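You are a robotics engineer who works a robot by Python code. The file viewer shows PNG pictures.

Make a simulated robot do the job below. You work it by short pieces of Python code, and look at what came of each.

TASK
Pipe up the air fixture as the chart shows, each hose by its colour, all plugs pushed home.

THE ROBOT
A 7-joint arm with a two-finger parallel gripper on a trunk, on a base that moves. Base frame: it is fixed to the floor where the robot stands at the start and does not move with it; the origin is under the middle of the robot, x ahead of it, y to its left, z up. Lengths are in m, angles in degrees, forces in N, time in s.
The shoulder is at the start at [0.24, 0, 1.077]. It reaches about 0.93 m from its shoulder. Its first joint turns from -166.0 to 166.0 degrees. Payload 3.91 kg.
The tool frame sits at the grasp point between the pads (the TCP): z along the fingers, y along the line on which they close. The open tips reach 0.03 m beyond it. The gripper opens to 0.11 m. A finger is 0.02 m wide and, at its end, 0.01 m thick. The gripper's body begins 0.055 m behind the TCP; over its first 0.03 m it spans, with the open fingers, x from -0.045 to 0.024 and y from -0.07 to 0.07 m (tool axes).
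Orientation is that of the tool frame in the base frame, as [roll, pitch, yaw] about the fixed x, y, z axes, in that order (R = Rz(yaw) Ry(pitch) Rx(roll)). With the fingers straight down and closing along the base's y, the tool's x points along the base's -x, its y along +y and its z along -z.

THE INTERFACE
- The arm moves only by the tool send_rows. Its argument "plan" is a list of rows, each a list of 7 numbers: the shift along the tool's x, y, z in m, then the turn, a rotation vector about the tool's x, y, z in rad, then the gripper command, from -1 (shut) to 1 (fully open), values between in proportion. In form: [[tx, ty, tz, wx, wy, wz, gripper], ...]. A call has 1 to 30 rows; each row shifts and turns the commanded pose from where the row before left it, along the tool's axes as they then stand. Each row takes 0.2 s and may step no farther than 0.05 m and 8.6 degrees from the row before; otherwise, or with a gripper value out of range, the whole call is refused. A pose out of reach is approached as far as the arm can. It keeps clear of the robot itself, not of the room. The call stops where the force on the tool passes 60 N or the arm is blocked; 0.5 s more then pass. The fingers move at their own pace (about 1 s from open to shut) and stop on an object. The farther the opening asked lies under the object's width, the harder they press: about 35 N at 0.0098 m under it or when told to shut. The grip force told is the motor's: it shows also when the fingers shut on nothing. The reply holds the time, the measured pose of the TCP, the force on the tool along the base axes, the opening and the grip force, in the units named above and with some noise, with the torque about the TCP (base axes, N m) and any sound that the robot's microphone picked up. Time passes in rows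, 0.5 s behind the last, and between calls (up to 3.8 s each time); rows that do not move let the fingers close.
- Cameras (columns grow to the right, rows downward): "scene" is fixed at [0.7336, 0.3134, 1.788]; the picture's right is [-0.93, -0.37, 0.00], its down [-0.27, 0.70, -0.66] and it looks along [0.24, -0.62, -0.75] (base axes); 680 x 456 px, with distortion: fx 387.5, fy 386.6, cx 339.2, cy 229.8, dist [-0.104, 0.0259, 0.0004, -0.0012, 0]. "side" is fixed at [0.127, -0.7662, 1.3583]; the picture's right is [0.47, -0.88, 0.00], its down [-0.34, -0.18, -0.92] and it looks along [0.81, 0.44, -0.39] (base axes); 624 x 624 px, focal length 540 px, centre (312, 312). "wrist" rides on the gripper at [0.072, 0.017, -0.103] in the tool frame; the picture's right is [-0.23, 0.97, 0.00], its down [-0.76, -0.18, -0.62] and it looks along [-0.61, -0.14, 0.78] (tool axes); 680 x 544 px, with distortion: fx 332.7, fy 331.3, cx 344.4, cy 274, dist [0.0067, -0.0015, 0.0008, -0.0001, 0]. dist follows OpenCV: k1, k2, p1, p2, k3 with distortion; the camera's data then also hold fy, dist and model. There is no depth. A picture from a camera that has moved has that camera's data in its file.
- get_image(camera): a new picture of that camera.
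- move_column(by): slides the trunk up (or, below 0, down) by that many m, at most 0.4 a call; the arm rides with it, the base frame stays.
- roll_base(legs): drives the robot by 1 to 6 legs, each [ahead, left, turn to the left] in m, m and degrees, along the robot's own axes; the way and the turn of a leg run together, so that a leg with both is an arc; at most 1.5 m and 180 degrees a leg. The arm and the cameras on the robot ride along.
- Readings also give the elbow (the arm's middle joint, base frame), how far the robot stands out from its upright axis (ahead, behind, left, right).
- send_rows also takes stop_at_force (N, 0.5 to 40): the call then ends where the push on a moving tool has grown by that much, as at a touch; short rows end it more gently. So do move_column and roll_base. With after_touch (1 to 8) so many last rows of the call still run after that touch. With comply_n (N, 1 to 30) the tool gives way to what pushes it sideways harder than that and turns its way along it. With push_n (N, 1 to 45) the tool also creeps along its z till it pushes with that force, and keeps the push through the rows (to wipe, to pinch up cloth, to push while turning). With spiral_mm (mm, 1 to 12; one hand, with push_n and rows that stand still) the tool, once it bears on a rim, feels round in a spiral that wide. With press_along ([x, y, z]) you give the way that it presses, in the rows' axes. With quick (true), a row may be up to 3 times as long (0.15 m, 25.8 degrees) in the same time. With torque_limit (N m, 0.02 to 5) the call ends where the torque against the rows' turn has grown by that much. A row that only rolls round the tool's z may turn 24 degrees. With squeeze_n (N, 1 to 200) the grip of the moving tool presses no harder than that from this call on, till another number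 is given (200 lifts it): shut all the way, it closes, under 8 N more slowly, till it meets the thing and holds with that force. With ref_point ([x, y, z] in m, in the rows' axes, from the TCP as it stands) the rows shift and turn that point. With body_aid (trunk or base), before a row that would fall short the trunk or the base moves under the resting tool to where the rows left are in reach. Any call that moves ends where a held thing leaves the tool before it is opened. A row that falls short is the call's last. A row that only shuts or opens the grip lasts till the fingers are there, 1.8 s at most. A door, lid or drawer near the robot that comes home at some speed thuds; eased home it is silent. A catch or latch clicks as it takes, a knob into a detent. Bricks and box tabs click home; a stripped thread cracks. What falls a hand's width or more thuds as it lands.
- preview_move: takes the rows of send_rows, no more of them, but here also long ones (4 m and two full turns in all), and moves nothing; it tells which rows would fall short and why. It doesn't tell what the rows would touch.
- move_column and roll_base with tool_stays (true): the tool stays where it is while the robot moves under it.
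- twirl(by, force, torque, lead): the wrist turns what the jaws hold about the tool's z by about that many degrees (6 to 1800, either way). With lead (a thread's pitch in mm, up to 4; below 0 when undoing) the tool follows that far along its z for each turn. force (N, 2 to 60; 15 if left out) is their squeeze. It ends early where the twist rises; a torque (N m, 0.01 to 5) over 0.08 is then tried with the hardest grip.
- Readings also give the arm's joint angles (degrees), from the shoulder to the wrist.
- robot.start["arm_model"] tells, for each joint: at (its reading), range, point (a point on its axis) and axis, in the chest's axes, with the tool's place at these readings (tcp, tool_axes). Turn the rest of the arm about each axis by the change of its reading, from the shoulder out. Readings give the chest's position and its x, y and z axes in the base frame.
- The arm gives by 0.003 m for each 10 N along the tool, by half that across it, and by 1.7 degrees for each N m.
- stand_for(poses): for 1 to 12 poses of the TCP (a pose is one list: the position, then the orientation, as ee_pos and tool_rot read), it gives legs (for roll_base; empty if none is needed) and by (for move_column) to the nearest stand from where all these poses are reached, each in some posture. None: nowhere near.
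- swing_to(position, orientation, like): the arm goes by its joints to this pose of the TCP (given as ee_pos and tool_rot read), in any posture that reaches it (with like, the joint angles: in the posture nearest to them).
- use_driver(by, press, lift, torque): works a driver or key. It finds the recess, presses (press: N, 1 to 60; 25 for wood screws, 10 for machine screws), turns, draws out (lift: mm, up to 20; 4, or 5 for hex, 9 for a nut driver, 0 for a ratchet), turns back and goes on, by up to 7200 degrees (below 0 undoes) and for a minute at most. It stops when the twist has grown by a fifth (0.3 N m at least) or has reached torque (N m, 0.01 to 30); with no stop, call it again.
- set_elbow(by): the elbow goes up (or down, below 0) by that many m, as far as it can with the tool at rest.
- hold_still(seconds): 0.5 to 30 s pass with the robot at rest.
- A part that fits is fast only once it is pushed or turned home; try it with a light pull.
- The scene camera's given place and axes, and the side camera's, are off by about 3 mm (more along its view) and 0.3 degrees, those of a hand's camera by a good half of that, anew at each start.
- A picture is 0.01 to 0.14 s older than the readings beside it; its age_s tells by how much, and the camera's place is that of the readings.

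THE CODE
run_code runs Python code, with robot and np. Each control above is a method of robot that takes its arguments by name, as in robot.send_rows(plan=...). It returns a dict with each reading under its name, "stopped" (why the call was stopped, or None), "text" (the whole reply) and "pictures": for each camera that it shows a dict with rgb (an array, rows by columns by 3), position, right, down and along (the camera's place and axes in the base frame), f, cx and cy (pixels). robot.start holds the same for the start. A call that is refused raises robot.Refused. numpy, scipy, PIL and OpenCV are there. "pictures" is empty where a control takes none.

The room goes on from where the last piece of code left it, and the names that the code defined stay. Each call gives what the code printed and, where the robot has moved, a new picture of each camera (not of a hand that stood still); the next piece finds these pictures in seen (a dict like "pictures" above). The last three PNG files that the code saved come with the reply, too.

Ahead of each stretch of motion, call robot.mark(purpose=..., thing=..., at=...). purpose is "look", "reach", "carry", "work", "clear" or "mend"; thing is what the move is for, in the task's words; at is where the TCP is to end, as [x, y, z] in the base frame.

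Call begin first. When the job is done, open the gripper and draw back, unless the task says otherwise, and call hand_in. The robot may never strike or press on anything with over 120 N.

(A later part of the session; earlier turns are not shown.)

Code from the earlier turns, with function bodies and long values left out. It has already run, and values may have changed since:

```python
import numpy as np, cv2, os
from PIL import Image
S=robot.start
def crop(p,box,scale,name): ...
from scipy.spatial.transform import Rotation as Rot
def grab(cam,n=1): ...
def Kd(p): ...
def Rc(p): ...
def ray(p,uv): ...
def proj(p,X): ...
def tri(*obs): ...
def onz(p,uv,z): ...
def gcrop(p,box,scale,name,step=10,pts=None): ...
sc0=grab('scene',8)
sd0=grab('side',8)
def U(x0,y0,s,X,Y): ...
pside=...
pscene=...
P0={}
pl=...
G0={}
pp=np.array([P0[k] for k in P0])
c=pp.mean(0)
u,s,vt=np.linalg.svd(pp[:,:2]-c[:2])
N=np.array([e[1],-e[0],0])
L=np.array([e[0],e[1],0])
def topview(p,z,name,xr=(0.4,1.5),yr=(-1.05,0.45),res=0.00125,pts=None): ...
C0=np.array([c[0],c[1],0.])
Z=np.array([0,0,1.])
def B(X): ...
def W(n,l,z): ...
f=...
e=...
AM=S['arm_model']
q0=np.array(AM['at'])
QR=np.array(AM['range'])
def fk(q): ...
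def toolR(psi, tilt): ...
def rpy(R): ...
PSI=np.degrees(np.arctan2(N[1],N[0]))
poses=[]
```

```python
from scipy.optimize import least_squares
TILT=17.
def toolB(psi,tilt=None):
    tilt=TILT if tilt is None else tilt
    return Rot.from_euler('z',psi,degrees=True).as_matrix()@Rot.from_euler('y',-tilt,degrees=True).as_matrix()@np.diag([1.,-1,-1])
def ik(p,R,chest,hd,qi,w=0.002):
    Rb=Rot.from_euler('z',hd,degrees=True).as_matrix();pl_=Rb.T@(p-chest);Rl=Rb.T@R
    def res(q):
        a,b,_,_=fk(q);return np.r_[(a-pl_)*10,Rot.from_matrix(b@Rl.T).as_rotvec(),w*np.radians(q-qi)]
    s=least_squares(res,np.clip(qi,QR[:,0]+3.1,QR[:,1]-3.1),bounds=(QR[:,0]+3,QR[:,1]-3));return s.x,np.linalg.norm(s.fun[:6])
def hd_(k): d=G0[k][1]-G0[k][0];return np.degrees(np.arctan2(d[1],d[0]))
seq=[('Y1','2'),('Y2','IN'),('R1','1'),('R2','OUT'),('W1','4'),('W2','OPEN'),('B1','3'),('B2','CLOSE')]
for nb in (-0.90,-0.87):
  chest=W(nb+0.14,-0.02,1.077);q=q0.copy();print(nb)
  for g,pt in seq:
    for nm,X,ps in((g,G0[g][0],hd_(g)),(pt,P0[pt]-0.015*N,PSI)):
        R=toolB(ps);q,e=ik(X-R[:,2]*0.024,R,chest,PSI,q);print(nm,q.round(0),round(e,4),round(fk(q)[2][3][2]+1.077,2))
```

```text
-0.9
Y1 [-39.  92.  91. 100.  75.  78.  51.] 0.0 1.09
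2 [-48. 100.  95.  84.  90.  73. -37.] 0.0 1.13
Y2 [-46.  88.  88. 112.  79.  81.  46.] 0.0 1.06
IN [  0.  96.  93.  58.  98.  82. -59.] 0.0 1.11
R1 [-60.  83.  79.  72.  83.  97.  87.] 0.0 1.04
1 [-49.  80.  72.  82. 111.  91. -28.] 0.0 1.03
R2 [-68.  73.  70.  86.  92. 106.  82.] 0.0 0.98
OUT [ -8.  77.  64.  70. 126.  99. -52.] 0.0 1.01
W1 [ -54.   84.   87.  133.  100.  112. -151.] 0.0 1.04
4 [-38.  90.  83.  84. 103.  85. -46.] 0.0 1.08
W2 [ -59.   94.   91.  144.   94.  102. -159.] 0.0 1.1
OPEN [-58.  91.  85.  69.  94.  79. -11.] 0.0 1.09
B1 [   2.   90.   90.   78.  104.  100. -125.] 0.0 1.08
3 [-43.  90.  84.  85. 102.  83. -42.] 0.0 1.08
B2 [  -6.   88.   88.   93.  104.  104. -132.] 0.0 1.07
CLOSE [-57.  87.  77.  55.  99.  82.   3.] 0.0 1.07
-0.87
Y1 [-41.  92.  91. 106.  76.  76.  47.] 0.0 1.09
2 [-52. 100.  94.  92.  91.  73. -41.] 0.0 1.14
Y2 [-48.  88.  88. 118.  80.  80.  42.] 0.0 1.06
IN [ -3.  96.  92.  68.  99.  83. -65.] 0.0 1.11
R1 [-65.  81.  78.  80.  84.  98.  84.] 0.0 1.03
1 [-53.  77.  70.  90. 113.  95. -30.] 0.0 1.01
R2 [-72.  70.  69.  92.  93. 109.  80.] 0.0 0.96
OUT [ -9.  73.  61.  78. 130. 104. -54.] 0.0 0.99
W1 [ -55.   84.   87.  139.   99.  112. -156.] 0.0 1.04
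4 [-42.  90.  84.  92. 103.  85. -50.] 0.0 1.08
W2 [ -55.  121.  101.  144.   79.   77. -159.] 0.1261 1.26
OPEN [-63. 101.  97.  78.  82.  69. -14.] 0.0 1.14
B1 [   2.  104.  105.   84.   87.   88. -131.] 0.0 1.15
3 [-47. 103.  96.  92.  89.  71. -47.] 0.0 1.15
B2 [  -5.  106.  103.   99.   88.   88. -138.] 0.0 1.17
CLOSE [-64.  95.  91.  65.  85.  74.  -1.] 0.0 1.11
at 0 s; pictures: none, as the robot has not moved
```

```python
from scipy.interpolate import CubicSpline, PchipInterpolator
from scipy.spatial.transform import Slerp
last=dict(S)
def pose(r=None):
    r=r or last
    return np.array(r['ee_pos'],float),Rot.from_euler('xyz',r['tool_rot'],degrees=True).as_matrix()
def gw(w): return float(np.clip(-1+2*w/0.11,-1,1))
def rows_from(ps,Rs,gs,start=None):
    p,R=start or pose();out=[]
    for P,Q,g in zip(ps,Rs,gs):
        out.append([float(x) for x in np.r_[R.T@(P-p),Rot.from_matrix(R.T@Q).as_rotvec(),g]]);p,R=P,Q
    return out
def path(wps,g,v=0.04,w=7.5,start=None,nmin=2):
    # wps: list of (p,R); smooth path through them, eased at both ends
    p,R=start or pose();P=[p]+[np.array(a,float) for a,b in wps];Q=Rot.from_matrix(np.array([R]+[b for a,b in wps]))
    d=[max(np.linalg.norm(P[i+1]-P[i])/v,np.degrees((Q[i].inv()*Q[i+1]).magnitude())/w,1e-3) for i in range(len(P)-1)]
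    s=np.r_[0,np.cumsum(d)];sp=PchipInterpolator(s,np.array(P));sl=Slerp(s,Q)
    n=max(nmin,int(np.ceil(s[-1]))+1)
    while True:
        wt=np.ones(n)
        if n>=3: wt[0]=.55;wt[-1]=.45
        u=np.clip(np.cumsum(wt)/wt.sum()*s[-1],0,s[-1]);gs=g(u/s[-1]) if callable(g) else [g]*n
        rows=rows_from(sp(u),sl(u).as_matrix(),gs,(p,R));a=np.array(rows)
        if np.linalg.norm(a[:,:3],axis=1).max()<0.0495 and np.degrees(np.linalg.norm(a[:,3:6],axis=1)).max()<8.5: return rows
        n+=1
def show(r):
    p,R=pose(r)
    print('t',r['t'],'stopped',r['stopped'],'| TCP bench',B(p).round(4),'rot',r['tool_rot'],'F(NLZ)',np.round([np.dot(r['force'],N),np.dot(r['force'],L),r['force'][2]],1),'w',r['gripper_width'],r['grip_force'],'q',r['joint angles'],'elbow z',r['elbow'][2])
    known=('t:','ee_pos','tool_rot','force:','torque','gripper_width','grip_force','joint angles','elbow','trunk travel','robot x','stands out','chest')
    for l in r['text'].split('\n'):
        if not l.startswith(known): print('   >',l)
def send(rows,**kw):
    global last
    for i in range(0,len(rows),30):
        last=robot.send_rows(plan=rows[i:i+30],**kw);show(last)
        if last['stopped']: break
    return last
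def mark(purpose,thing,at): robot.mark(purpose=purpose,thing=thing,at=[round(float(x),4) for x in at])
OFF=0.0255   # plug axis lies this far beyond the TCP along the fingers
C=G0['Y1'][0];R=toolB(hd_('Y1'));pre=C-R[:,2]*OFF+Z*0.05
mark('reach','yellow hose plug',pre)
last=robot.roll_base(legs=[[0.28,0.0,-18.3]]);show(last);print(last['text'])
print('base',B([*last['robot x, y, heading'][:2],0]))
rows=path([(pre+Z*0.05,R),(pre,R)],gw(0.046))
print(len(rows));print(robot.preview_move(plan=rows)['text'])
```

```text
t 2.3 stopped None | TCP bench [-0.4261 -0.3369  1.0872] rot [179.9, -0.1, 162.0] F(NLZ) [0.4 0.1 0.2] w 0.1099 0.1 q [-8.9, 111.5, 71.1, 110.5, 63.0, 98.9, 72.7] elbow z 1.2199
t: 2.3
ee_pos: [0.6446, -0.511, 1.0872]
tool_rot: [179.9, -0.1, 162.0]
force: [0.4, 0.0, 0.2]
torque: [-0.01, 0.01, 0.01]
gripper_width: 0.1099
grip_force: 0.1
joint angles: [-8.9, 111.5, 71.1, 110.5, 63.0, 98.9, 72.7]
elbow: [0.824, -0.2056, 1.2199]
trunk travel left (down, up): [-0.592, 0.09]
robot x, y, heading: [0.275, -0.0458, -18.2]
stands out: [0.644, 0.34, 0.34, 0.398]
chest position: [0.4073, -0.0889, 1.078]
chest axes: [[0.9503, -0.3113, -0.0003], [0.3113, 0.9503, 0.0], [0.0003, -0.0001, 1.0]]
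base [-0.92360834 -0.01210642  0.        ]
13
every row is in reach
at 2 s; pictures: scene, wrist, side
```

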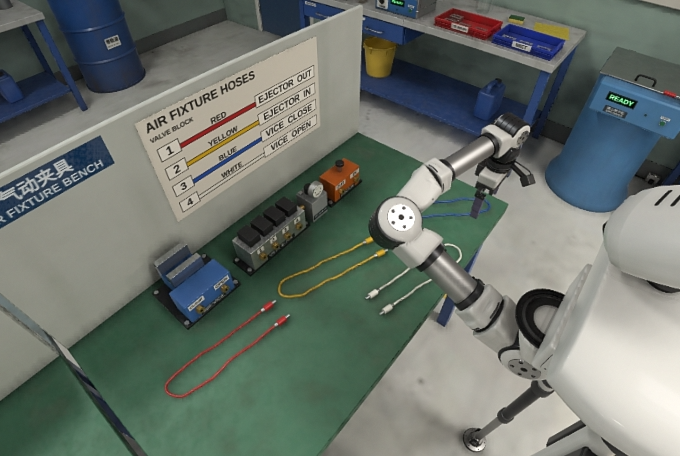

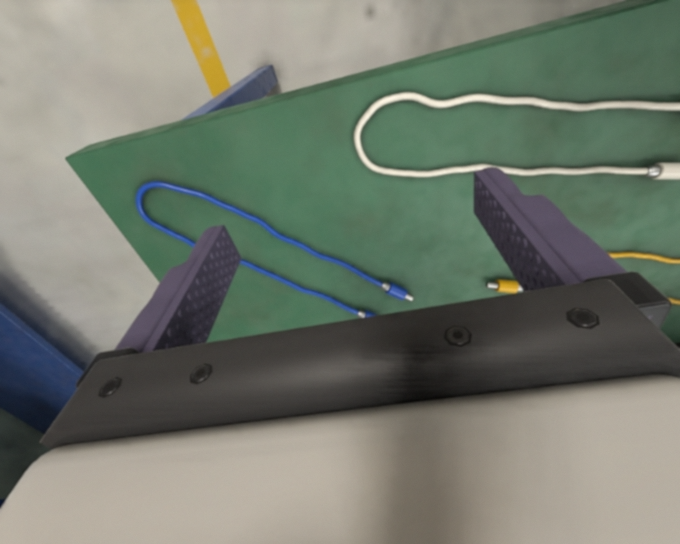

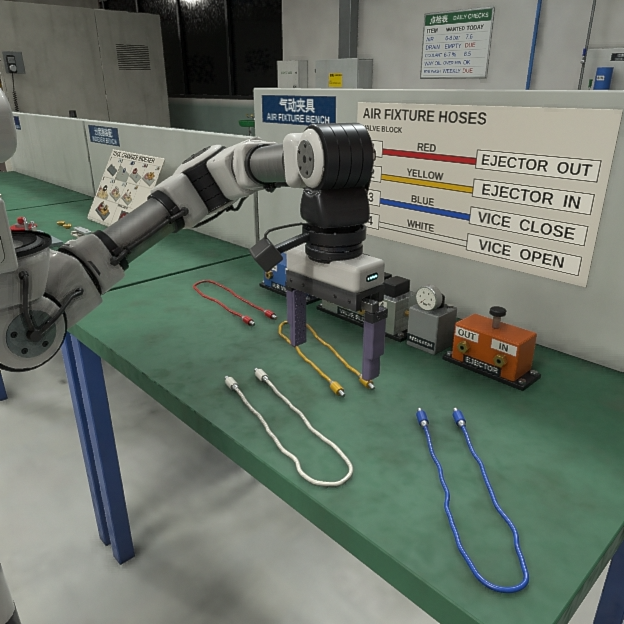

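```python
w0=grab('wrist',3)
gcrop(w0,(340,140,680,330),4,'a.png',20,pts=[proj(w0,x) for k in('B1','B2','Y2','W1') for x in G0[k]])
send(rows)
w1=grab('wrist',4)
gcrop(w1,(200,100,520,340),4,'b.png',20,pts=[proj(w1,x) for k in('Y1','Y2') for x in G0[k]])
```

```text
t 5.2 stopped None | TCP bench [-0.1727 -0.1774  0.9347] rot [180.0, -17.1, -128.6] F(NLZ) [0.9 1.1 0.1] w 0.0461 0.0 q [-34.6, 92.8, 84.9, 93.2, 73.5, 84.1, 51.8] elbow z 1.0979
   > joints allow a turn about the tool's z of: [120.0, -240.0]
at 5 s; pictures: scene, wrist, side, a.png, b.png
```

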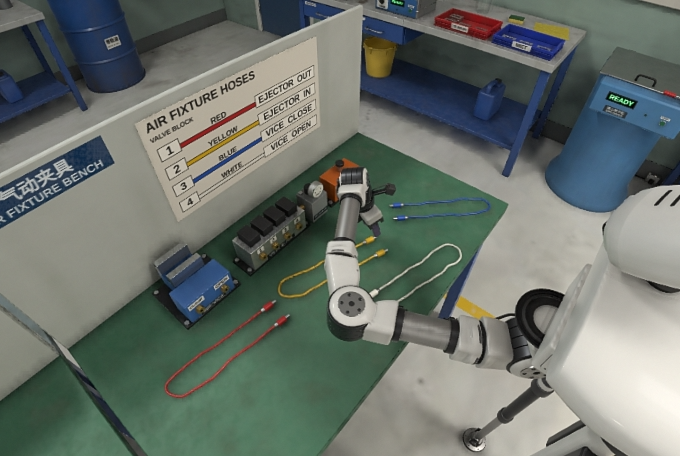

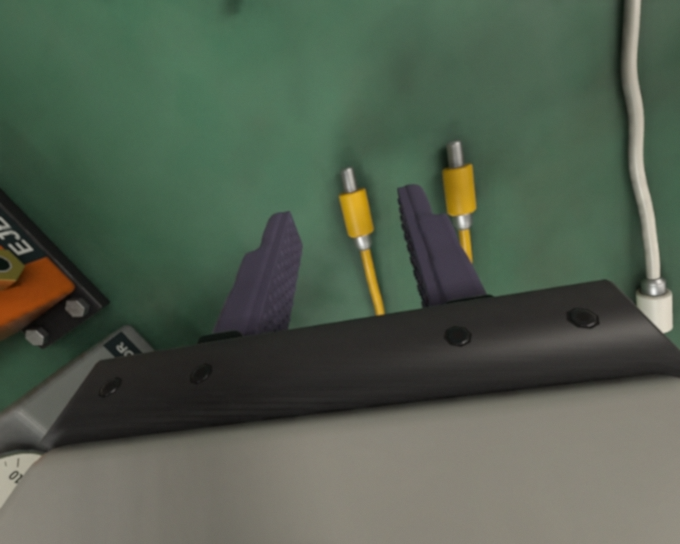

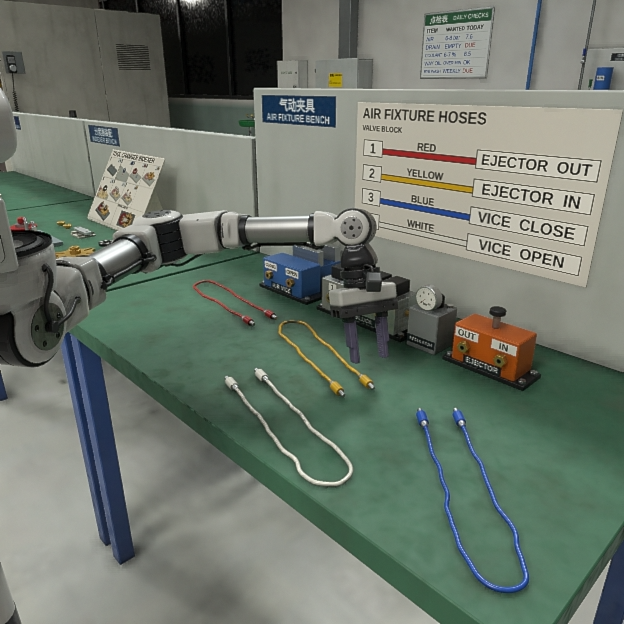

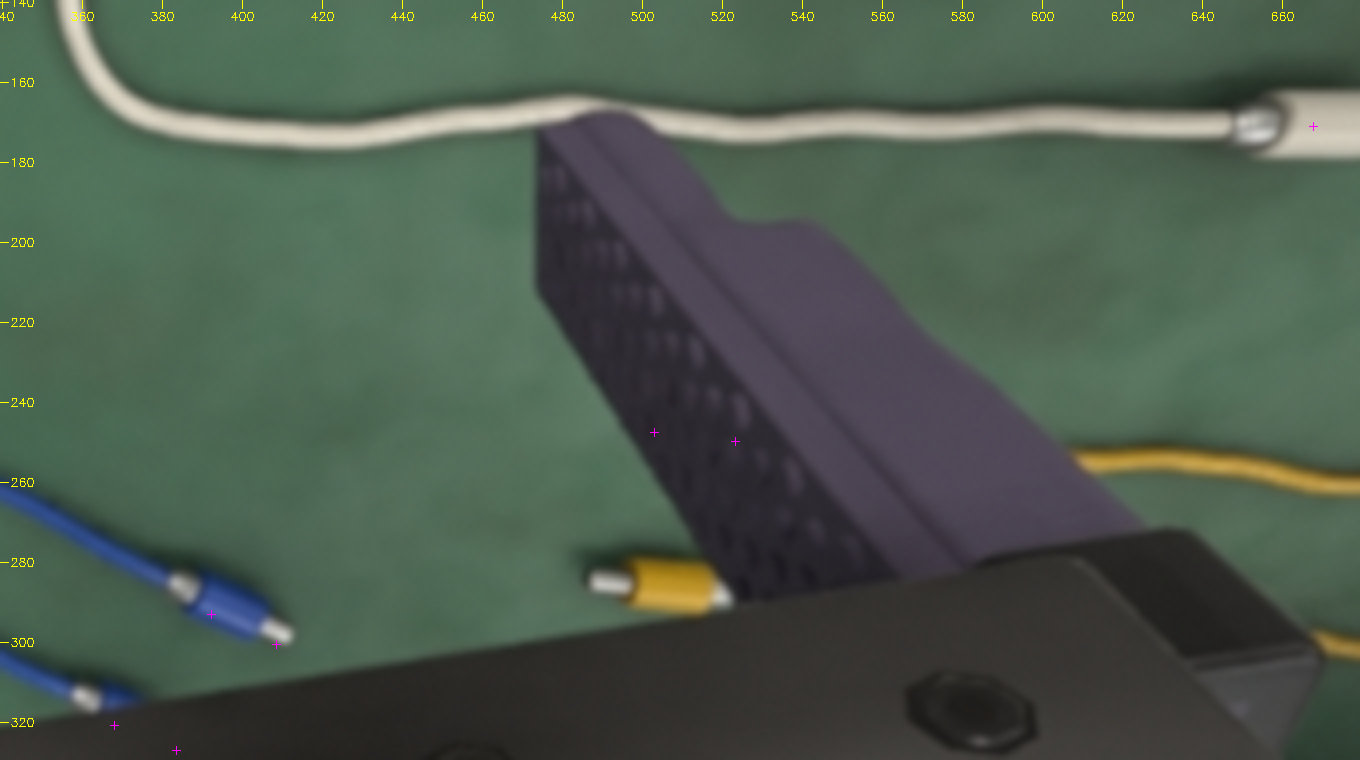

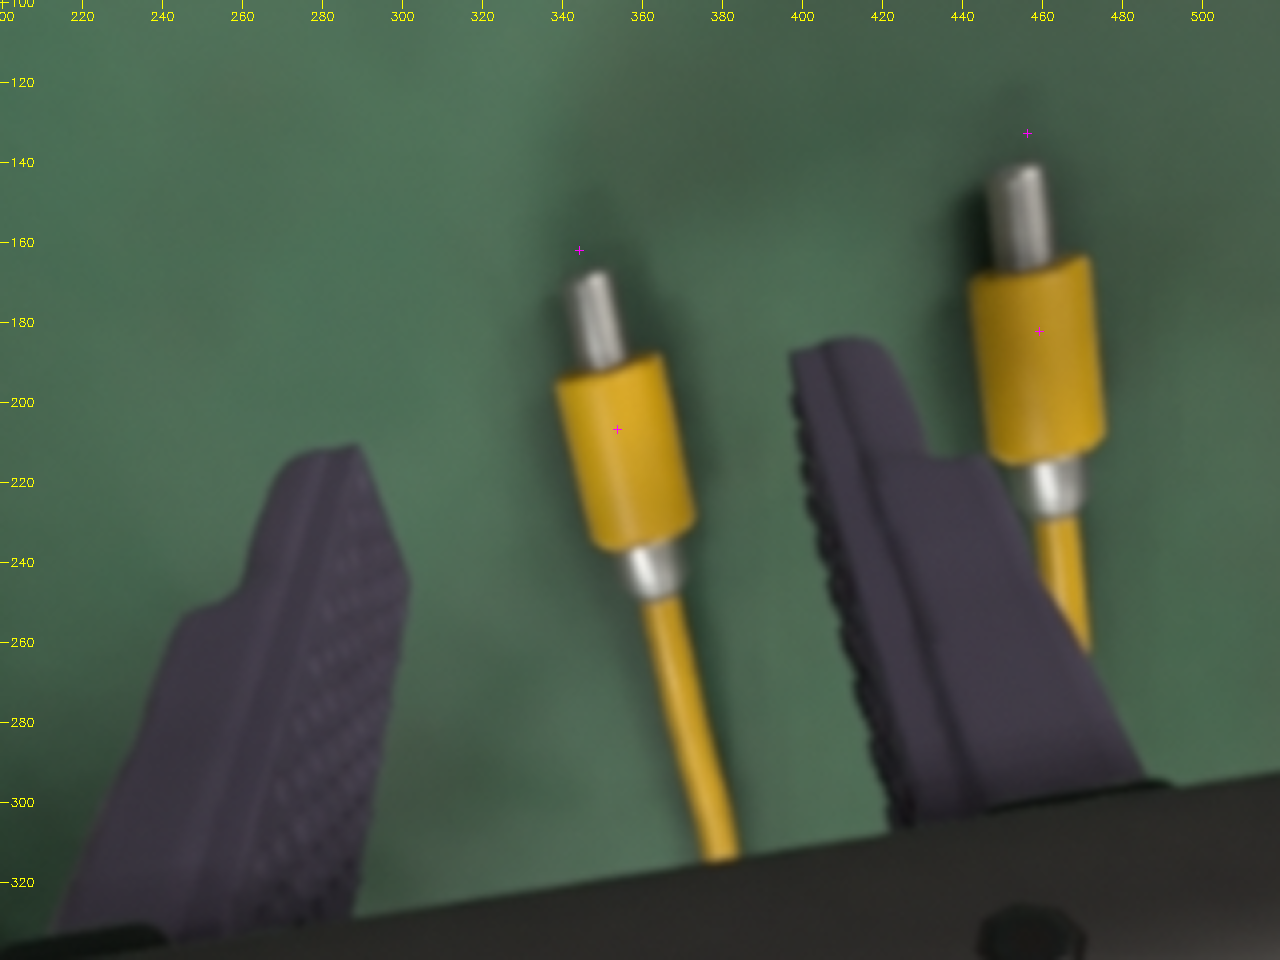

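```python
p,R=pose()
cam_t=R.T@(w1['position']-p);Rc_t=Rc(w1)@R
print(cam_t.round(4),Rc_t.round(4))
wt=dict(w1);wt['position']=cam_t;wt['right'],wt['down'],wt['along']=Rc_t
def corners(w): return np.array([[sx*0.01,sy*w/2,0.03] for sy in(-1,1) for sx in (1,-1)])
print(proj(wt,corners(0.0461)).round(1),proj(wt,corners(0.11)).round(1))
gcrop(w1,(260,160,440,270),7,'a.png',10,pts=proj(wt,corners(0.0461)))
gcrop(w0,(190,150,520,280),4,'b.png',10,pts=proj(wt,corners(0.11)))
# plug Y1 in w0 and w1
X,e=tri((w0,U(340,140,4,672,586)),(w1,U(200,100,4,626,453)));print(X,e,G0['Y1'][0])
for z in (0.858,0.8615):
  print(z)
  for nm,uv in dict(fl=(555,382),fr=(661,353),bl=(594,547),br=(696,521),tip=(586,274),fer=(660,598)).items():
    print(nm,(toolB(hd_('Y1'),0).T@(onz(w1,U(200,100,4,*uv),z)-G0['Y1'][0])).round(4))
```

```text
[ 0.073   0.0165 -0.1034] [[-0.2293  0.9733  0.0032]
 [-0.7626 -0.1776 -0.622 ]
 [-0.6049 -0.145   0.783 ]]
[[291.4 211.8]
 [304.9 248. ]
 [394.3 189.7]
 [400.3 229.2]] [[225.3 225.9]
 [243.3 260.1]
 [471.6 173.1]
 [471.5 215.2]]
[ 0.9326947  -0.43973499  0.85993615] [0.001232924042509753, 0.0012329240425097289] [ 0.93048075 -0.44437905  0.86162175]
0.858
fl [ 0.008  -0.0077  0.0036]
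fr [0.0088 0.0082 0.0036]
bl [-0.0175 -0.0075  0.0036]
br [-0.0167  0.0084  0.0036]
tip [ 0.0218 -0.      0.0036]
fer [-0.0276  0.0007  0.0036]
0.8615
fl [ 0.0084 -0.0073  0.0001]
fr [0.0092 0.0083 0.0001]
bl [-0.0167 -0.0071  0.0001]
br [-0.0158  0.0086  0.0001]
tip [0.0219 0.0003 0.0001]
fer [-0.0265  0.001   0.0001]
at 5 s; pictures: a.png, b.png
```

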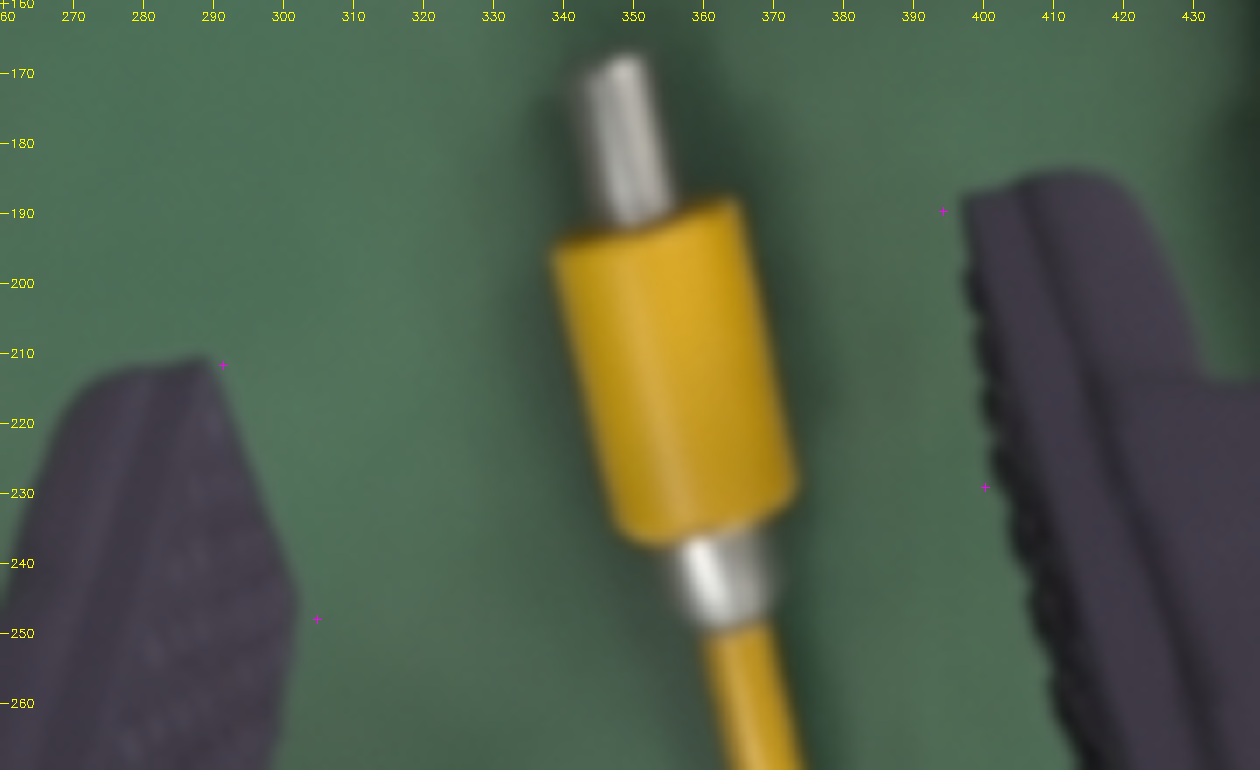

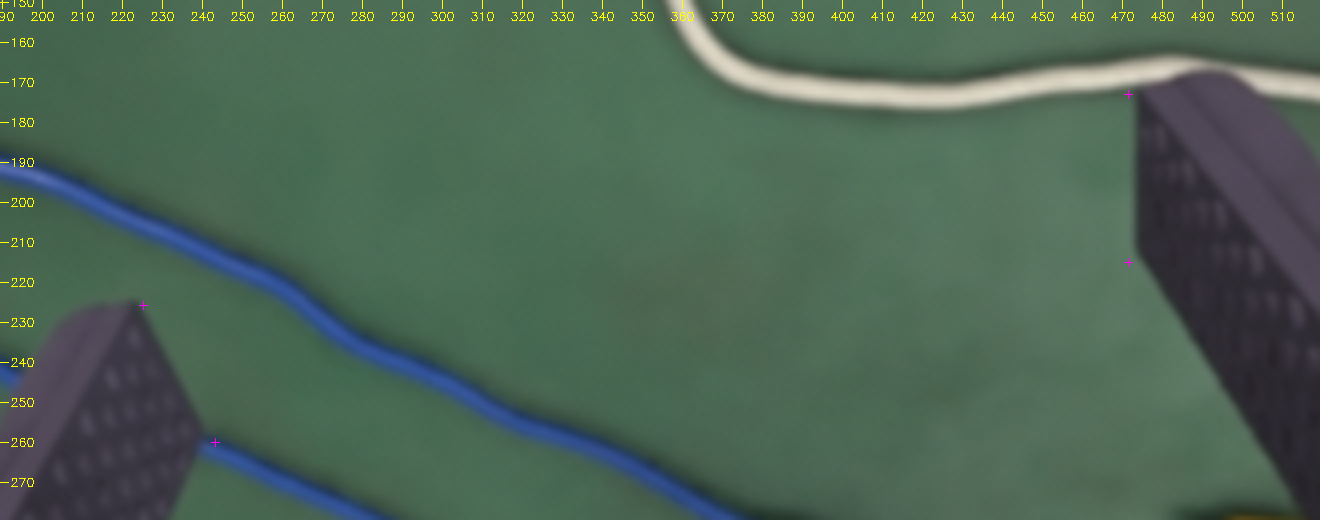

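```python
from scipy.ndimage import map_coordinates, gaussian_filter
RS,HS,RT,LT=0.008,0.0125,0.0035,0.013
def dirv(psi,pit=0): a,b=np.radians([psi,pit]);return np.array([np.cos(a)*np.cos(b),np.sin(a)*np.cos(b),np.sin(b)])
def cylbasis(p,C,a):
    v=np.array(p['position'])-C;v=v-a*(v@a);d=np.linalg.norm(v);u=v/d;return u,np.cross(a,u),d
def plug_curves(p,C,a,rs=None,hs=None):
    rs=rs or RS;hs=hs or HS
    u,s,d=cylbasis(p,C,a);th=np.arccos(rs/d);out={}
    t=np.linspace(-.8,.8,12)[:,None]*hs
    for nm,sg in(('l',1),('r',-1)): out[nm]=C+t*a+rs*(np.cos(th)*u+sg*np.sin(th)*s)
    ph=np.radians(np.linspace(-60,60,11))[:,None]
    out['f']=C+hs*a+rs*(np.cos(ph)*u+np.sin(ph)*s);out['b']=C-hs*a+rs*(np.cos(ph)*u+np.sin(ph)*s)
    return out
def plug_wire(p,C,a):
    u,s,d=cylbasis(p,C,a);ph=np.radians(np.linspace(-90,90,13))[:,None];L_=[]
    for r,t0,t1 in((RS,-HS,HS),(RT,HS,HS+LT)):
        arc=r*(np.cos(ph)*u+np.sin(ph)*s);L_.append(np.vstack([C+t0*a+arc,(C+t1*a+arc)[::-1],C+t0*a+arc[:1]]))
    return L_
def edges(p,pts,rad):
    im=p['rgb'].astype(float);t=np.gradient(pts,axis=0);t/=np.linalg.norm(t,axis=1)[:,None];n=np.c_[-t[:,1],t[:,0]]
    o=np.arange(-rad-1,rad+1.01,.25);out=[]
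    for q,nn,tt in zip(pts,n,t):
        prof=0
        for k in(-1,0,1):
            xy=q+o[:,None]*nn+k*tt;prof=prof+np.stack([map_coordinates(im[...,c],[xy[:,1],xy[:,0]],order=1) for c in range(3)],1)
        g=gaussian_filter(np.linalg.norm(np.gradient(prof,axis=0),axis=1),2);i=4+np.argmax(g[4:-4]);out.append(q+o[i]*nn)
    return np.array(out),n
def draw(p,lines,box,scale,name,pts=None,cols=None):
    x0,y0,x1,y1=[int(v) for v in box];x0=max(x0,0);y0=max(y0,0)
    im=cv2.resize(p['rgb'][y0:y1,x0:x1],None,fx=scale,fy=scale,interpolation=cv2.INTER_CUBIC).copy()
    for i,l in enumerate(lines):
        q=(proj(p,l)-[x0,y0]+.5)*scale-.5;cv2.polylines(im,[np.round(q*16).astype(np.int32)],False,(255,0,255) if cols is None else cols[i],1,cv2.LINE_AA,4)
    if pts is not None:
        for q in (np.array(pts)-[x0,y0]+.5)*scale-.5: cv2.circle(im,(int(round(q[0])),int(round(q[1]))),2,(0,255,255),-1)
    if name: Image.fromarray(im).save(name)
    return im
def fitplug(p,C,psi,name='a.png',free_size=False,rads=(9,5,3,2)):
    x=np.array([C[0],C[1],psi/1000,RS,HS]);z=C[2]
    cv=lambda x:plug_curves(p,np.array([x[0],x[1],z]),dirv(x[2]*1000),x[3],x[4])
    for rad in rads:
        E={k:edges(p,proj(p,v),rad) for k,v in cv(x).items()}
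        def res(y):
            c_=cv(y);r=np.concatenate([((proj(p,c_[k])-E[k][0])*E[k][1]).sum(1) for k in E])
            return np.r_[r,(0 if free_size else 2e4)*(y[3:]-[RS,HS])]
        s=least_squares(res,x,loss='soft_l1',f_scale=.5,x_scale=1e-3);x=s.x
    C=np.array([x[0],x[1],z]);c_=proj(p,C)
    draw(p,plug_wire(p,C,dirv(x[2]*1000)),(c_[0]-80,c_[1]-65,c_[0]+80,c_[1]+55),6,name,np.vstack([E[k][0] for k in E]))
    print('fit',C.round(4),B(C).round(4),'psi',round(x[2]*1000,1),'size',x[3:].round(4),'med res',np.median(abs(s.fun)).round(2))
    return C,x[2]*1000
a=dirv(hd_('Y1'));Ci=G0['Y1'][0]-0.004*a;Ci[2]=0.860
C,psi=fitplug(w1,Ci,hd_('Y1'),free_size=True,rads=(4,3,2))
a=dirv(hd_('Y2'));Ci=G0['Y2'][0]-0.004*a;Ci[2]=0.860
_=fitplug(w1,Ci,hd_('Y2'),'b.png',free_size=True,rads=(4,3,2))
```

```text
fit [ 0.9324 -0.4413  0.86  ] [-0.175 -0.18   0.86 ] psi -127.4 size [0.0079 0.0126] med res 0.04
fit [ 0.8857 -0.4051  0.86  ] [-0.2307 -0.1604  0.86  ] psi -128.3 size [0.0079 0.0127] med res 0.06
at 5 s; pictures: a.png, b.png
```

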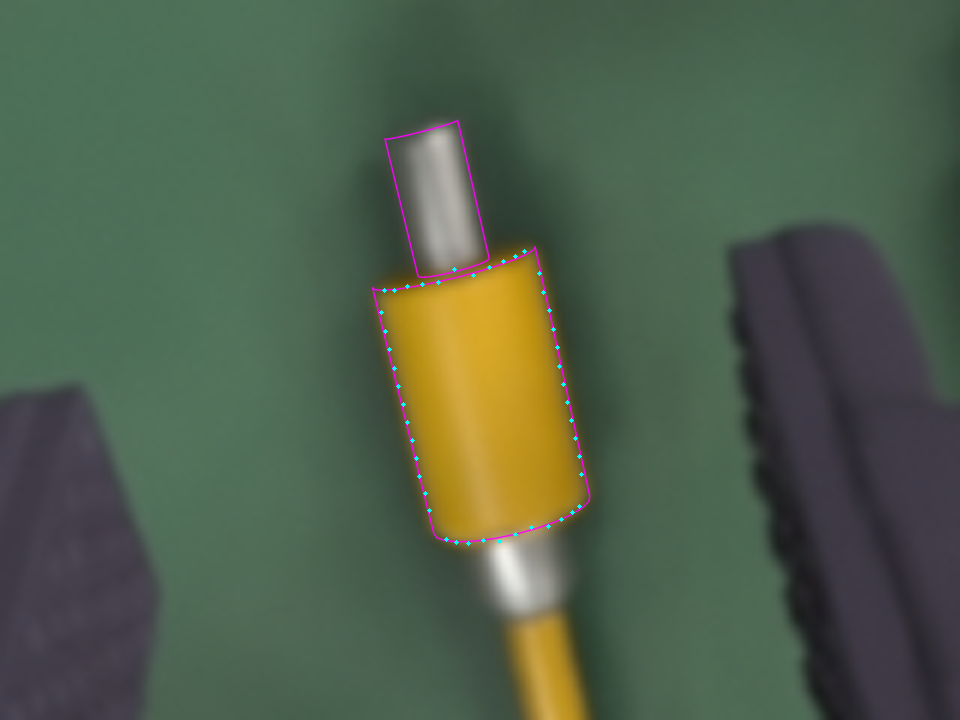

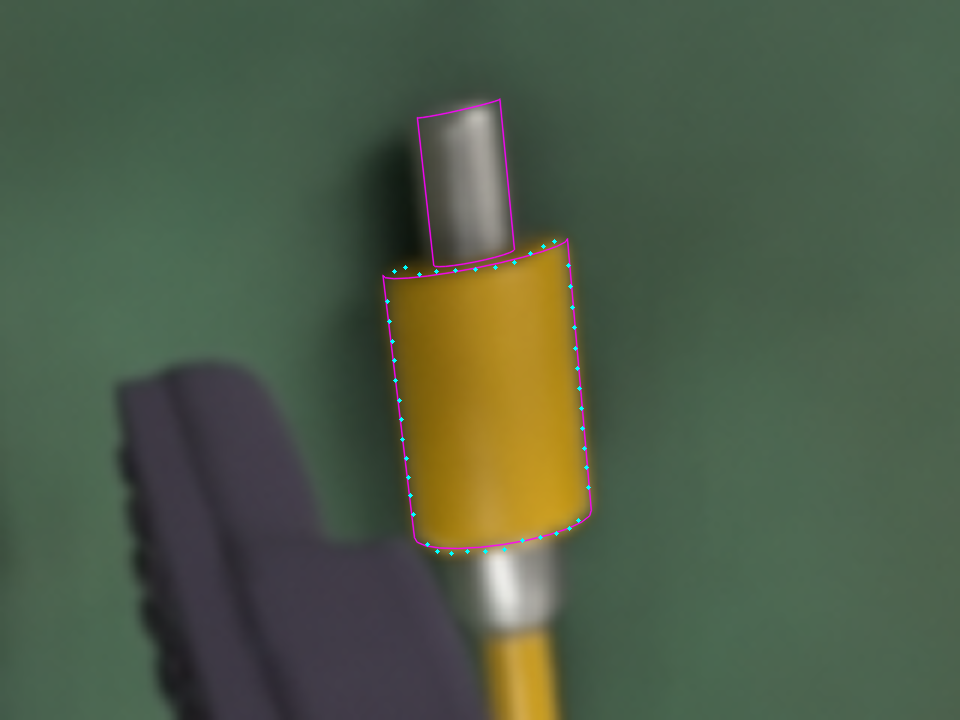

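```python
TILT=15.;HS=0.0126;OFF=0.0263;BACK=0.002;ZP=0.860
def grasp_pose(C,psi):
    R=toolB(psi);return C-BACK*dirv(psi)-R[:,2]*OFF,R
pg,R=grasp_pose(C,psi)
mark('reach','yellow hose plug',pg)
send(path([(pg+Z*0.02,R),(pg,R)],gw(0.04),v=0.015))
w2=grab('wrist',3)
print('err',(pose()[0]-pg).round(4))
C2,psi2=fitplug(w2,C,psi,free_size=True,rads=(5,3,2))
print(tri((w1,proj(w1,C)),(w2,proj(w2,C2))))
```

```text
t 6.5 stopped None | TCP bench [-0.1708 -0.1714  0.8858] rot [-179.8, -15.0, -127.5] F(NLZ) [ 0.3 -0.9 -0.1] w 0.0403 0.0 q [-35.1, 90.3, 89.4, 94.4, 78.2, 80.9, 51.0] elbow z 1.0804
   > joints allow a turn about the tool's z of: [120.0, -240.0]
err [ 0.0014 -0.0002  0.0004]
fit [ 0.9315 -0.4403  0.86  ] [-0.1761 -0.1793  0.86  ] psi -127.6 size [0.0078 0.0125] med res 0.17
(array([ 0.93330829, -0.44010371,  0.85335582]), [0.0006103461648782099, 0.0006103461648784039])
at 7 s; pictures: scene, wrist, side, a.png
```

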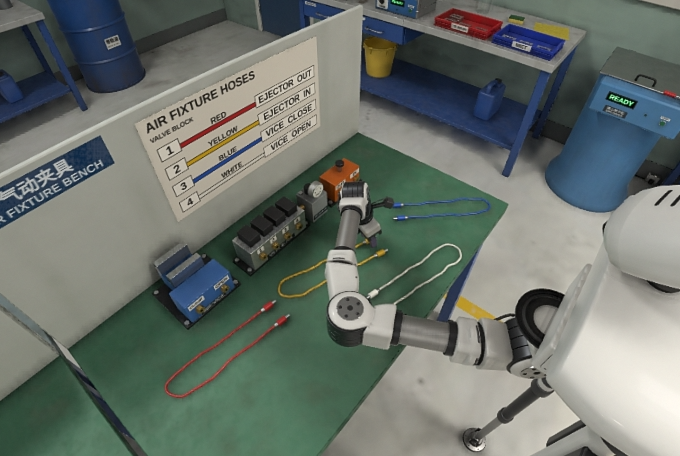

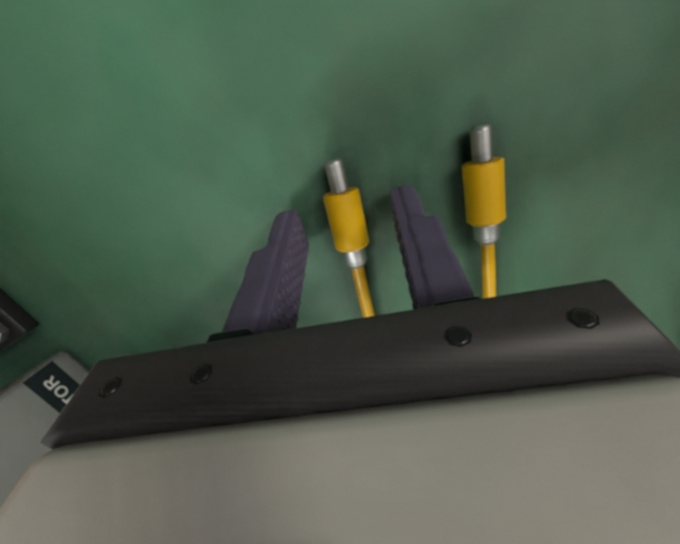

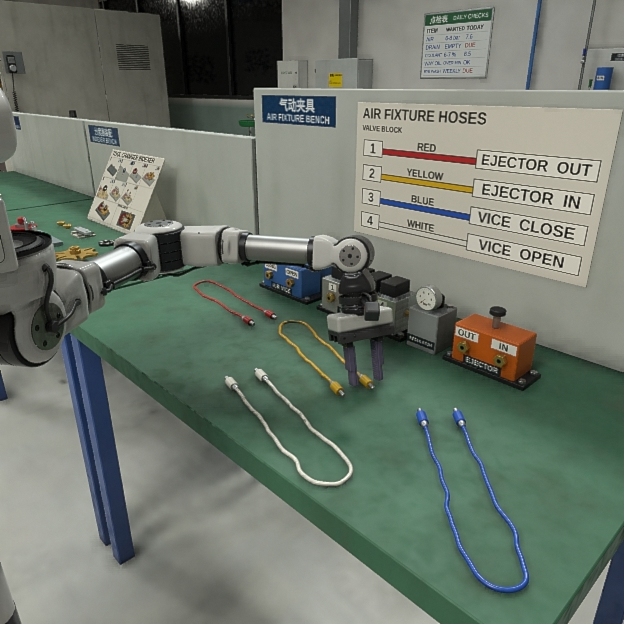

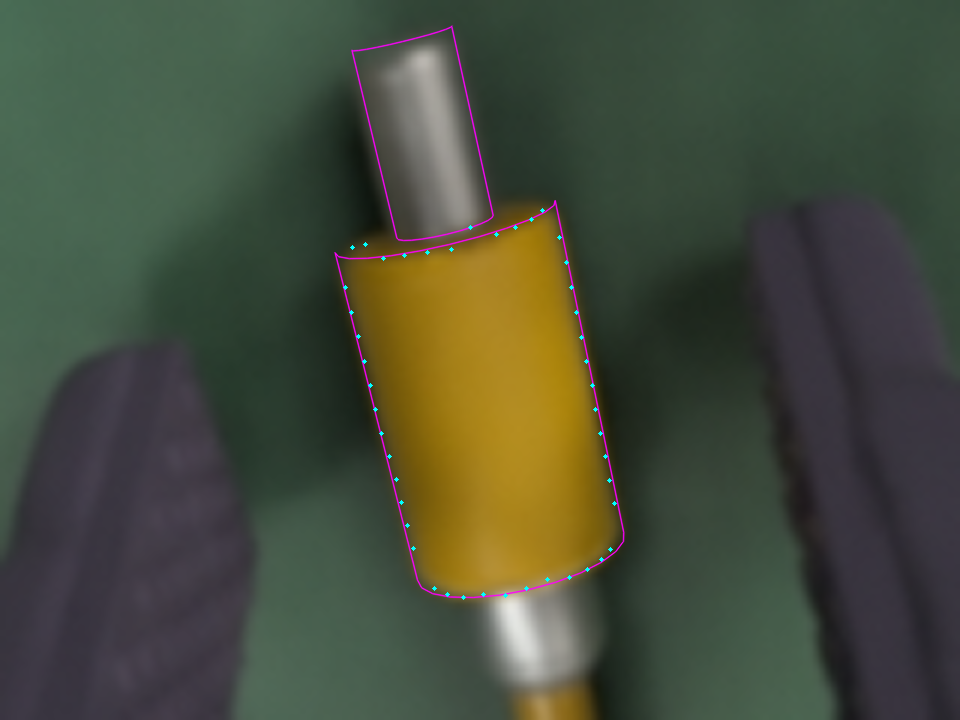

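```python
ps=[robot.get_image(camera='wrist')['pictures']['wrist'] for i in range(6)]
print(np.array([p['position'] for p in ps]));print(np.array([p['along'] for p in ps]))
print(robot.get_image(camera='wrist').keys())
p,R=pose();print(p+R@cam_t)
q=np.array(last['joint angles']);a_,b_,_,_=fk(q);ch=np.array(last['chest axes']).T
print(ch@a_+last['chest position'],p,pg,last['chest position'],last['robot x, y, heading'])
sd=grab('side',6)
fing=[p+R@np.array([[.01,s*.0211,-.05],[.01,s*.0211,.03],[-.01,s*.0211,.03],[-.01,s*.0211,-.05]]).T.T.T if False else p+np.array([[.01,s*.0211,-.05],[.01,s*.0211,.03],[-.01,s*.0211,.03],[-.01,s*.0211,-.05]])@R.T for s in(1,-1)]
draw(sd,fing+plug_wire(sd,C2,dirv(psi2)),(325,330,405,405),12,'a.png');
```

```text
[[ 0.8976 -0.4577  1.0032]
 [ 0.8976 -0.4577  1.0032]
 [ 0.8976 -0.4577  1.0032]
 [ 0.8976 -0.4577  1.0032]
 [ 0.8976 -0.4577  1.0032]
 [ 0.8976 -0.4577  1.0032]]
[[ 0.3501  0.2154 -0.9116]
 [ 0.3501  0.2154 -0.9116]
 [ 0.3501  0.2154 -0.9116]
 [ 0.3501  0.2154 -0.9116]
 [ 0.3501  0.2154 -0.9116]
 [ 0.3501  0.2154 -0.9116]]
dict_keys(['stopped', 'text', 'taken', 'pictures'])
[ 0.89903758 -0.45898474  1.00451853]
[ 0.93813537 -0.43489756  0.88607164] [ 0.9391 -0.4345  0.8858] [ 0.93772192 -0.43431685  0.88540385] [0.4076, -0.0889, 1.078] [0.2754, -0.0459, -18.3]
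at 7 s; pictures: a.png
```

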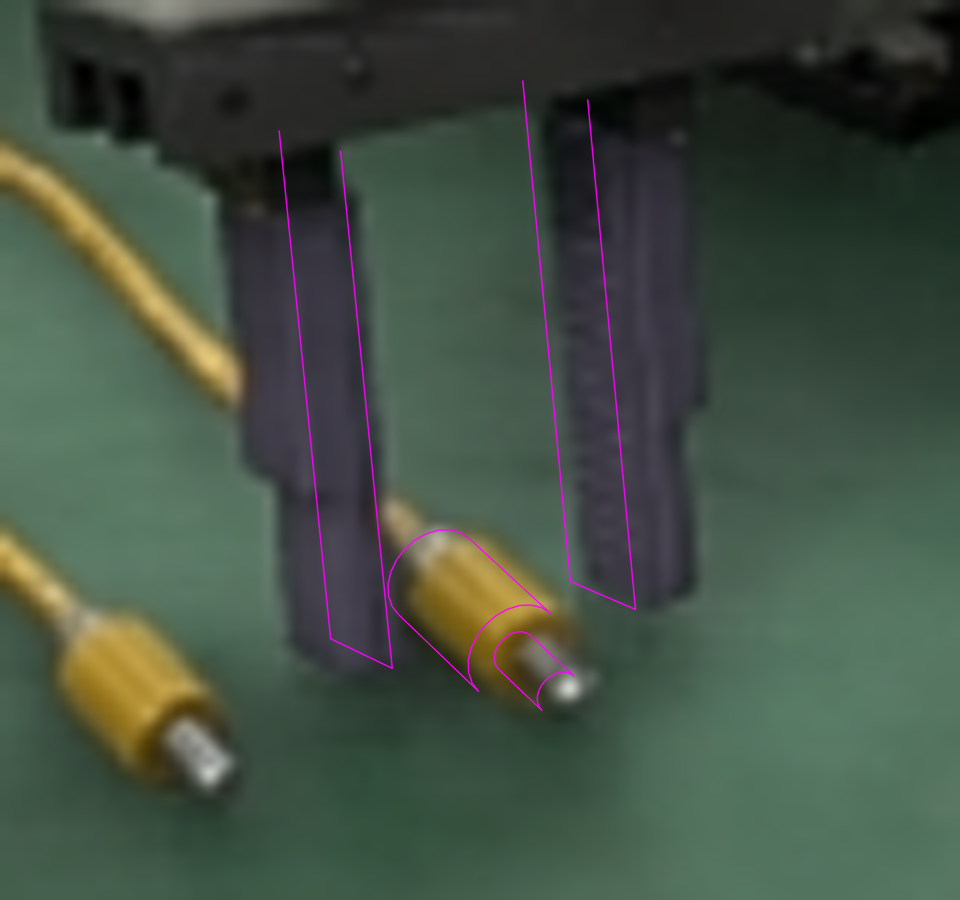

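```python
samples=[(S['ee_pos'],S['tool_rot'],S['pictures']['wrist']),([0.6446,-0.511,1.0872],[179.9,-0.1,162.0],w0),(list(W(-0.1727,-0.1774,0.9347)),[180.0,-17.1,-128.6],w1),(last['ee_pos'],last['tool_rot'],w2)]
def calib():
    ts=[];Rs=[]
    for p_,r_,w_ in samples:
        R_=Rot.from_euler('xyz',r_,degrees=True).as_matrix();ts.append(R_.T@(w_['position']-np.array(p_)));Rs.append(R_.T@Rc(w_).T)
    return np.array(ts),Rot.from_matrix(np.array(Rs))
ts,Rs=calib();print(ts.round(4));Rm=Rs.mean();print(np.degrees((Rs*Rm.inv()).as_rotvec()).round(2))
cam_t=ts.mean(0);Rcam=Rm.as_matrix();print(cam_t)
def tpose(w_=None):
    w_=w_ or robot.get_image(camera='wrist')['pictures']['wrist']
    R_=Rot.from_matrix(Rc(w_).T).as_matrix()@Rcam.T;return np.array(w_['position'])-R_@cam_t,R_
def pose(r=None):
    if r is None: return tpose()
    return np.array(r['ee_pos'],float),Rot.from_euler('xyz',r['tool_rot'],degrees=True).as_matrix()
p,R=pose();print(p,R.T@(C2-p))
pg,Rg=grasp_pose(C2,psi2);pg[2]=p[2];print(R.T@(pg-p))
mark('reach','yellow hose plug',pg)
send(rows_from([pg,pg],[Rg,Rg],[gw(0.03),-1]))
w3=grab('wrist',3);samples.append((last['ee_pos'],last['tool_rot'],w3))
C3,psi3=fitplug(w3,C2,psi2,rads=(5,3,2))
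p,R=tpose(w3);print(p,rpy(R),R.T@(C3-p))
```

```text
[[ 0.0711  0.0168 -0.1033]
 [ 0.0721  0.0166 -0.102 ]
 [ 0.073   0.0165 -0.1034]
 [ 0.0726  0.0184 -0.1022]]
[[-0.02  0.1  -0.18]
 [ 0.03 -0.11  0.06]
 [ 0.07  0.08  0.02]
 [-0.08 -0.08  0.1 ]]
[ 0.07219593  0.01707427 -0.10272455]
[ 0.93777046 -0.43396178  0.88539105] [0.00204007 0.00114162 0.02681817]
[6.89626565e-05 1.07924486e-03 1.55846111e-05]
t 7.4 stopped None | TCP bench [-0.174  -0.1707  0.885 ] rot [-179.8, -15.0, -127.5] F(NLZ) [-0.2  0.3  0.3] w 0.0139 35.6 q [-35.2, 90.3, 89.4, 94.7, 78.2, 80.9, 50.8] elbow z 1.0811
   > joints allow a turn about the tool's z of: [120.0, -240.0]
fit [ 0.9318 -0.4416  0.86  ] [-0.1754 -0.1804  0.86  ] psi -130.0 size [0.0072 0.0126] med res 0.63
[ 0.93764531 -0.43524959  0.88613717] [-179.95474713  -14.95478511 -127.52137565] [0.00154094 0.00074938 0.02746448]
at 7 s; pictures: scene, wrist, side, a.png
```

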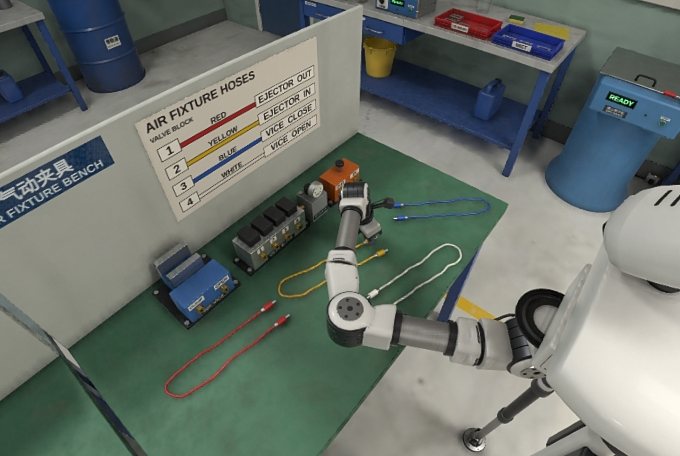

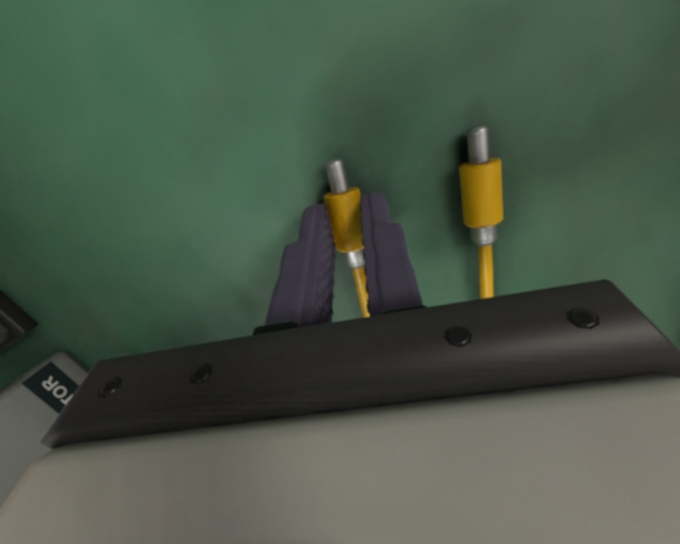

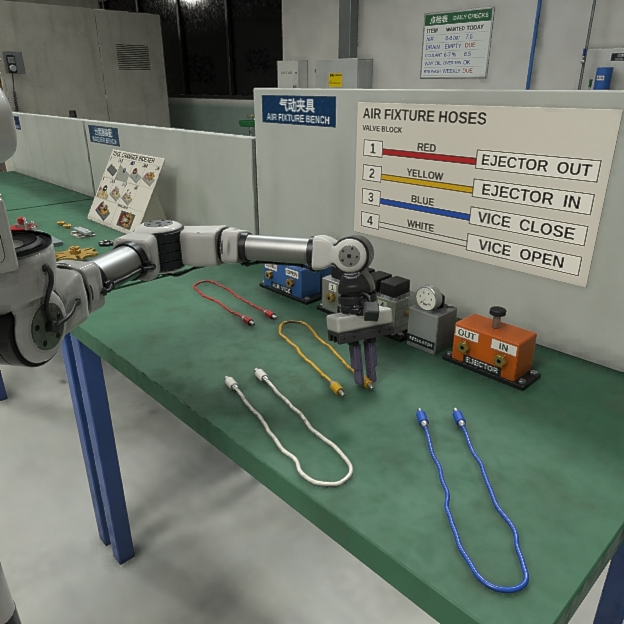

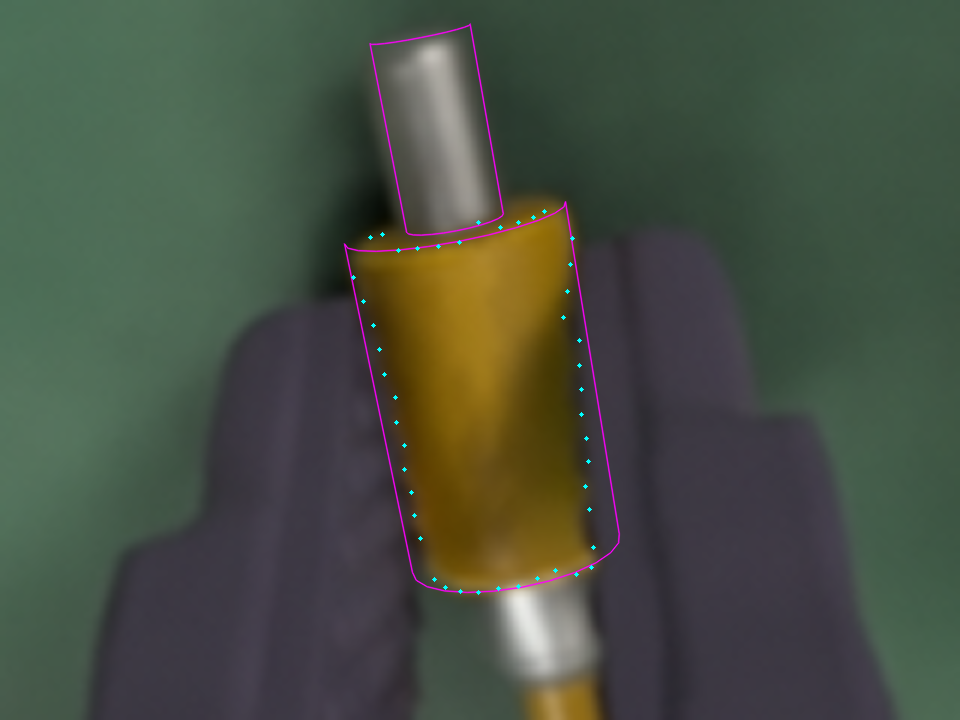

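```python
hold=np.array([0.0017,0.0004,0.0270])   # sleeve centre in the tool frame
DOFF=np.array([0.002,0.003,-0.0016])
PE={k:P0[k]+DOFF for k in P0}
def plug_pose(X,psi): R=toolB(psi);return np.array(X)-R@hold,R
pb=B(PE['2']);print(pb)
wps=[plug_pose(C3+Z*0.035,psi2+5),plug_pose(W(-0.125,-0.07,0.95),-72),plug_pose(W(-0.062,pb[1]-0.004,0.918),PSI-3),plug_pose(W(pb[0]-0.040,pb[1],pb[2]),PSI)]
rows=path(wps,-1,v=0.025,w=7)
print(len(rows),robot.preview_move(plan=rows)['text'])
mark('carry','yellow hose plug to valve block port 2',wps[-1][0])
send(rows)
w4=grab('wrist',3);samples.append((last['ee_pos'],last['tool_rot'],w4))
p,R=tpose(w4);print((p-wps[-1][0]).round(4),rpy(R))
def port_wire(X,r=0.0095):
    ph=np.radians(np.arange(0,361,15))[:,None];return [X+rr*(np.cos(ph)*L+np.sin(ph)*Z) for rr in(r,0.0038)]
draw(w4,plug_wire(w4,p+R@hold,R@toolB(0).T@[1,0,0])+port_wire(PE['2']),(230,30,430,270),5,'a.png');
```

```text
[0.00096791 0.04386759 0.89832108]
19 every row is in reach
t 11.7 stopped None | TCP bench [-0.0481  0.0459  0.925 ] rot [-179.6, -15.1, -18.4] F(NLZ) [ 0.1  0.3 -0.6] w 0.0139 35.1 q [-46.4, 101.4, 96.5, 82.9, 87.1, 73.0, -36.8] elbow z 1.1464
   > joints allow a turn about the tool's z of: [210.0, -130.0]
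[0.0006 0.0012 0.    ] [-179.77980704  -15.11044754  -18.47533975]
at 12 s; pictures: scene, wrist, side, a.png
```

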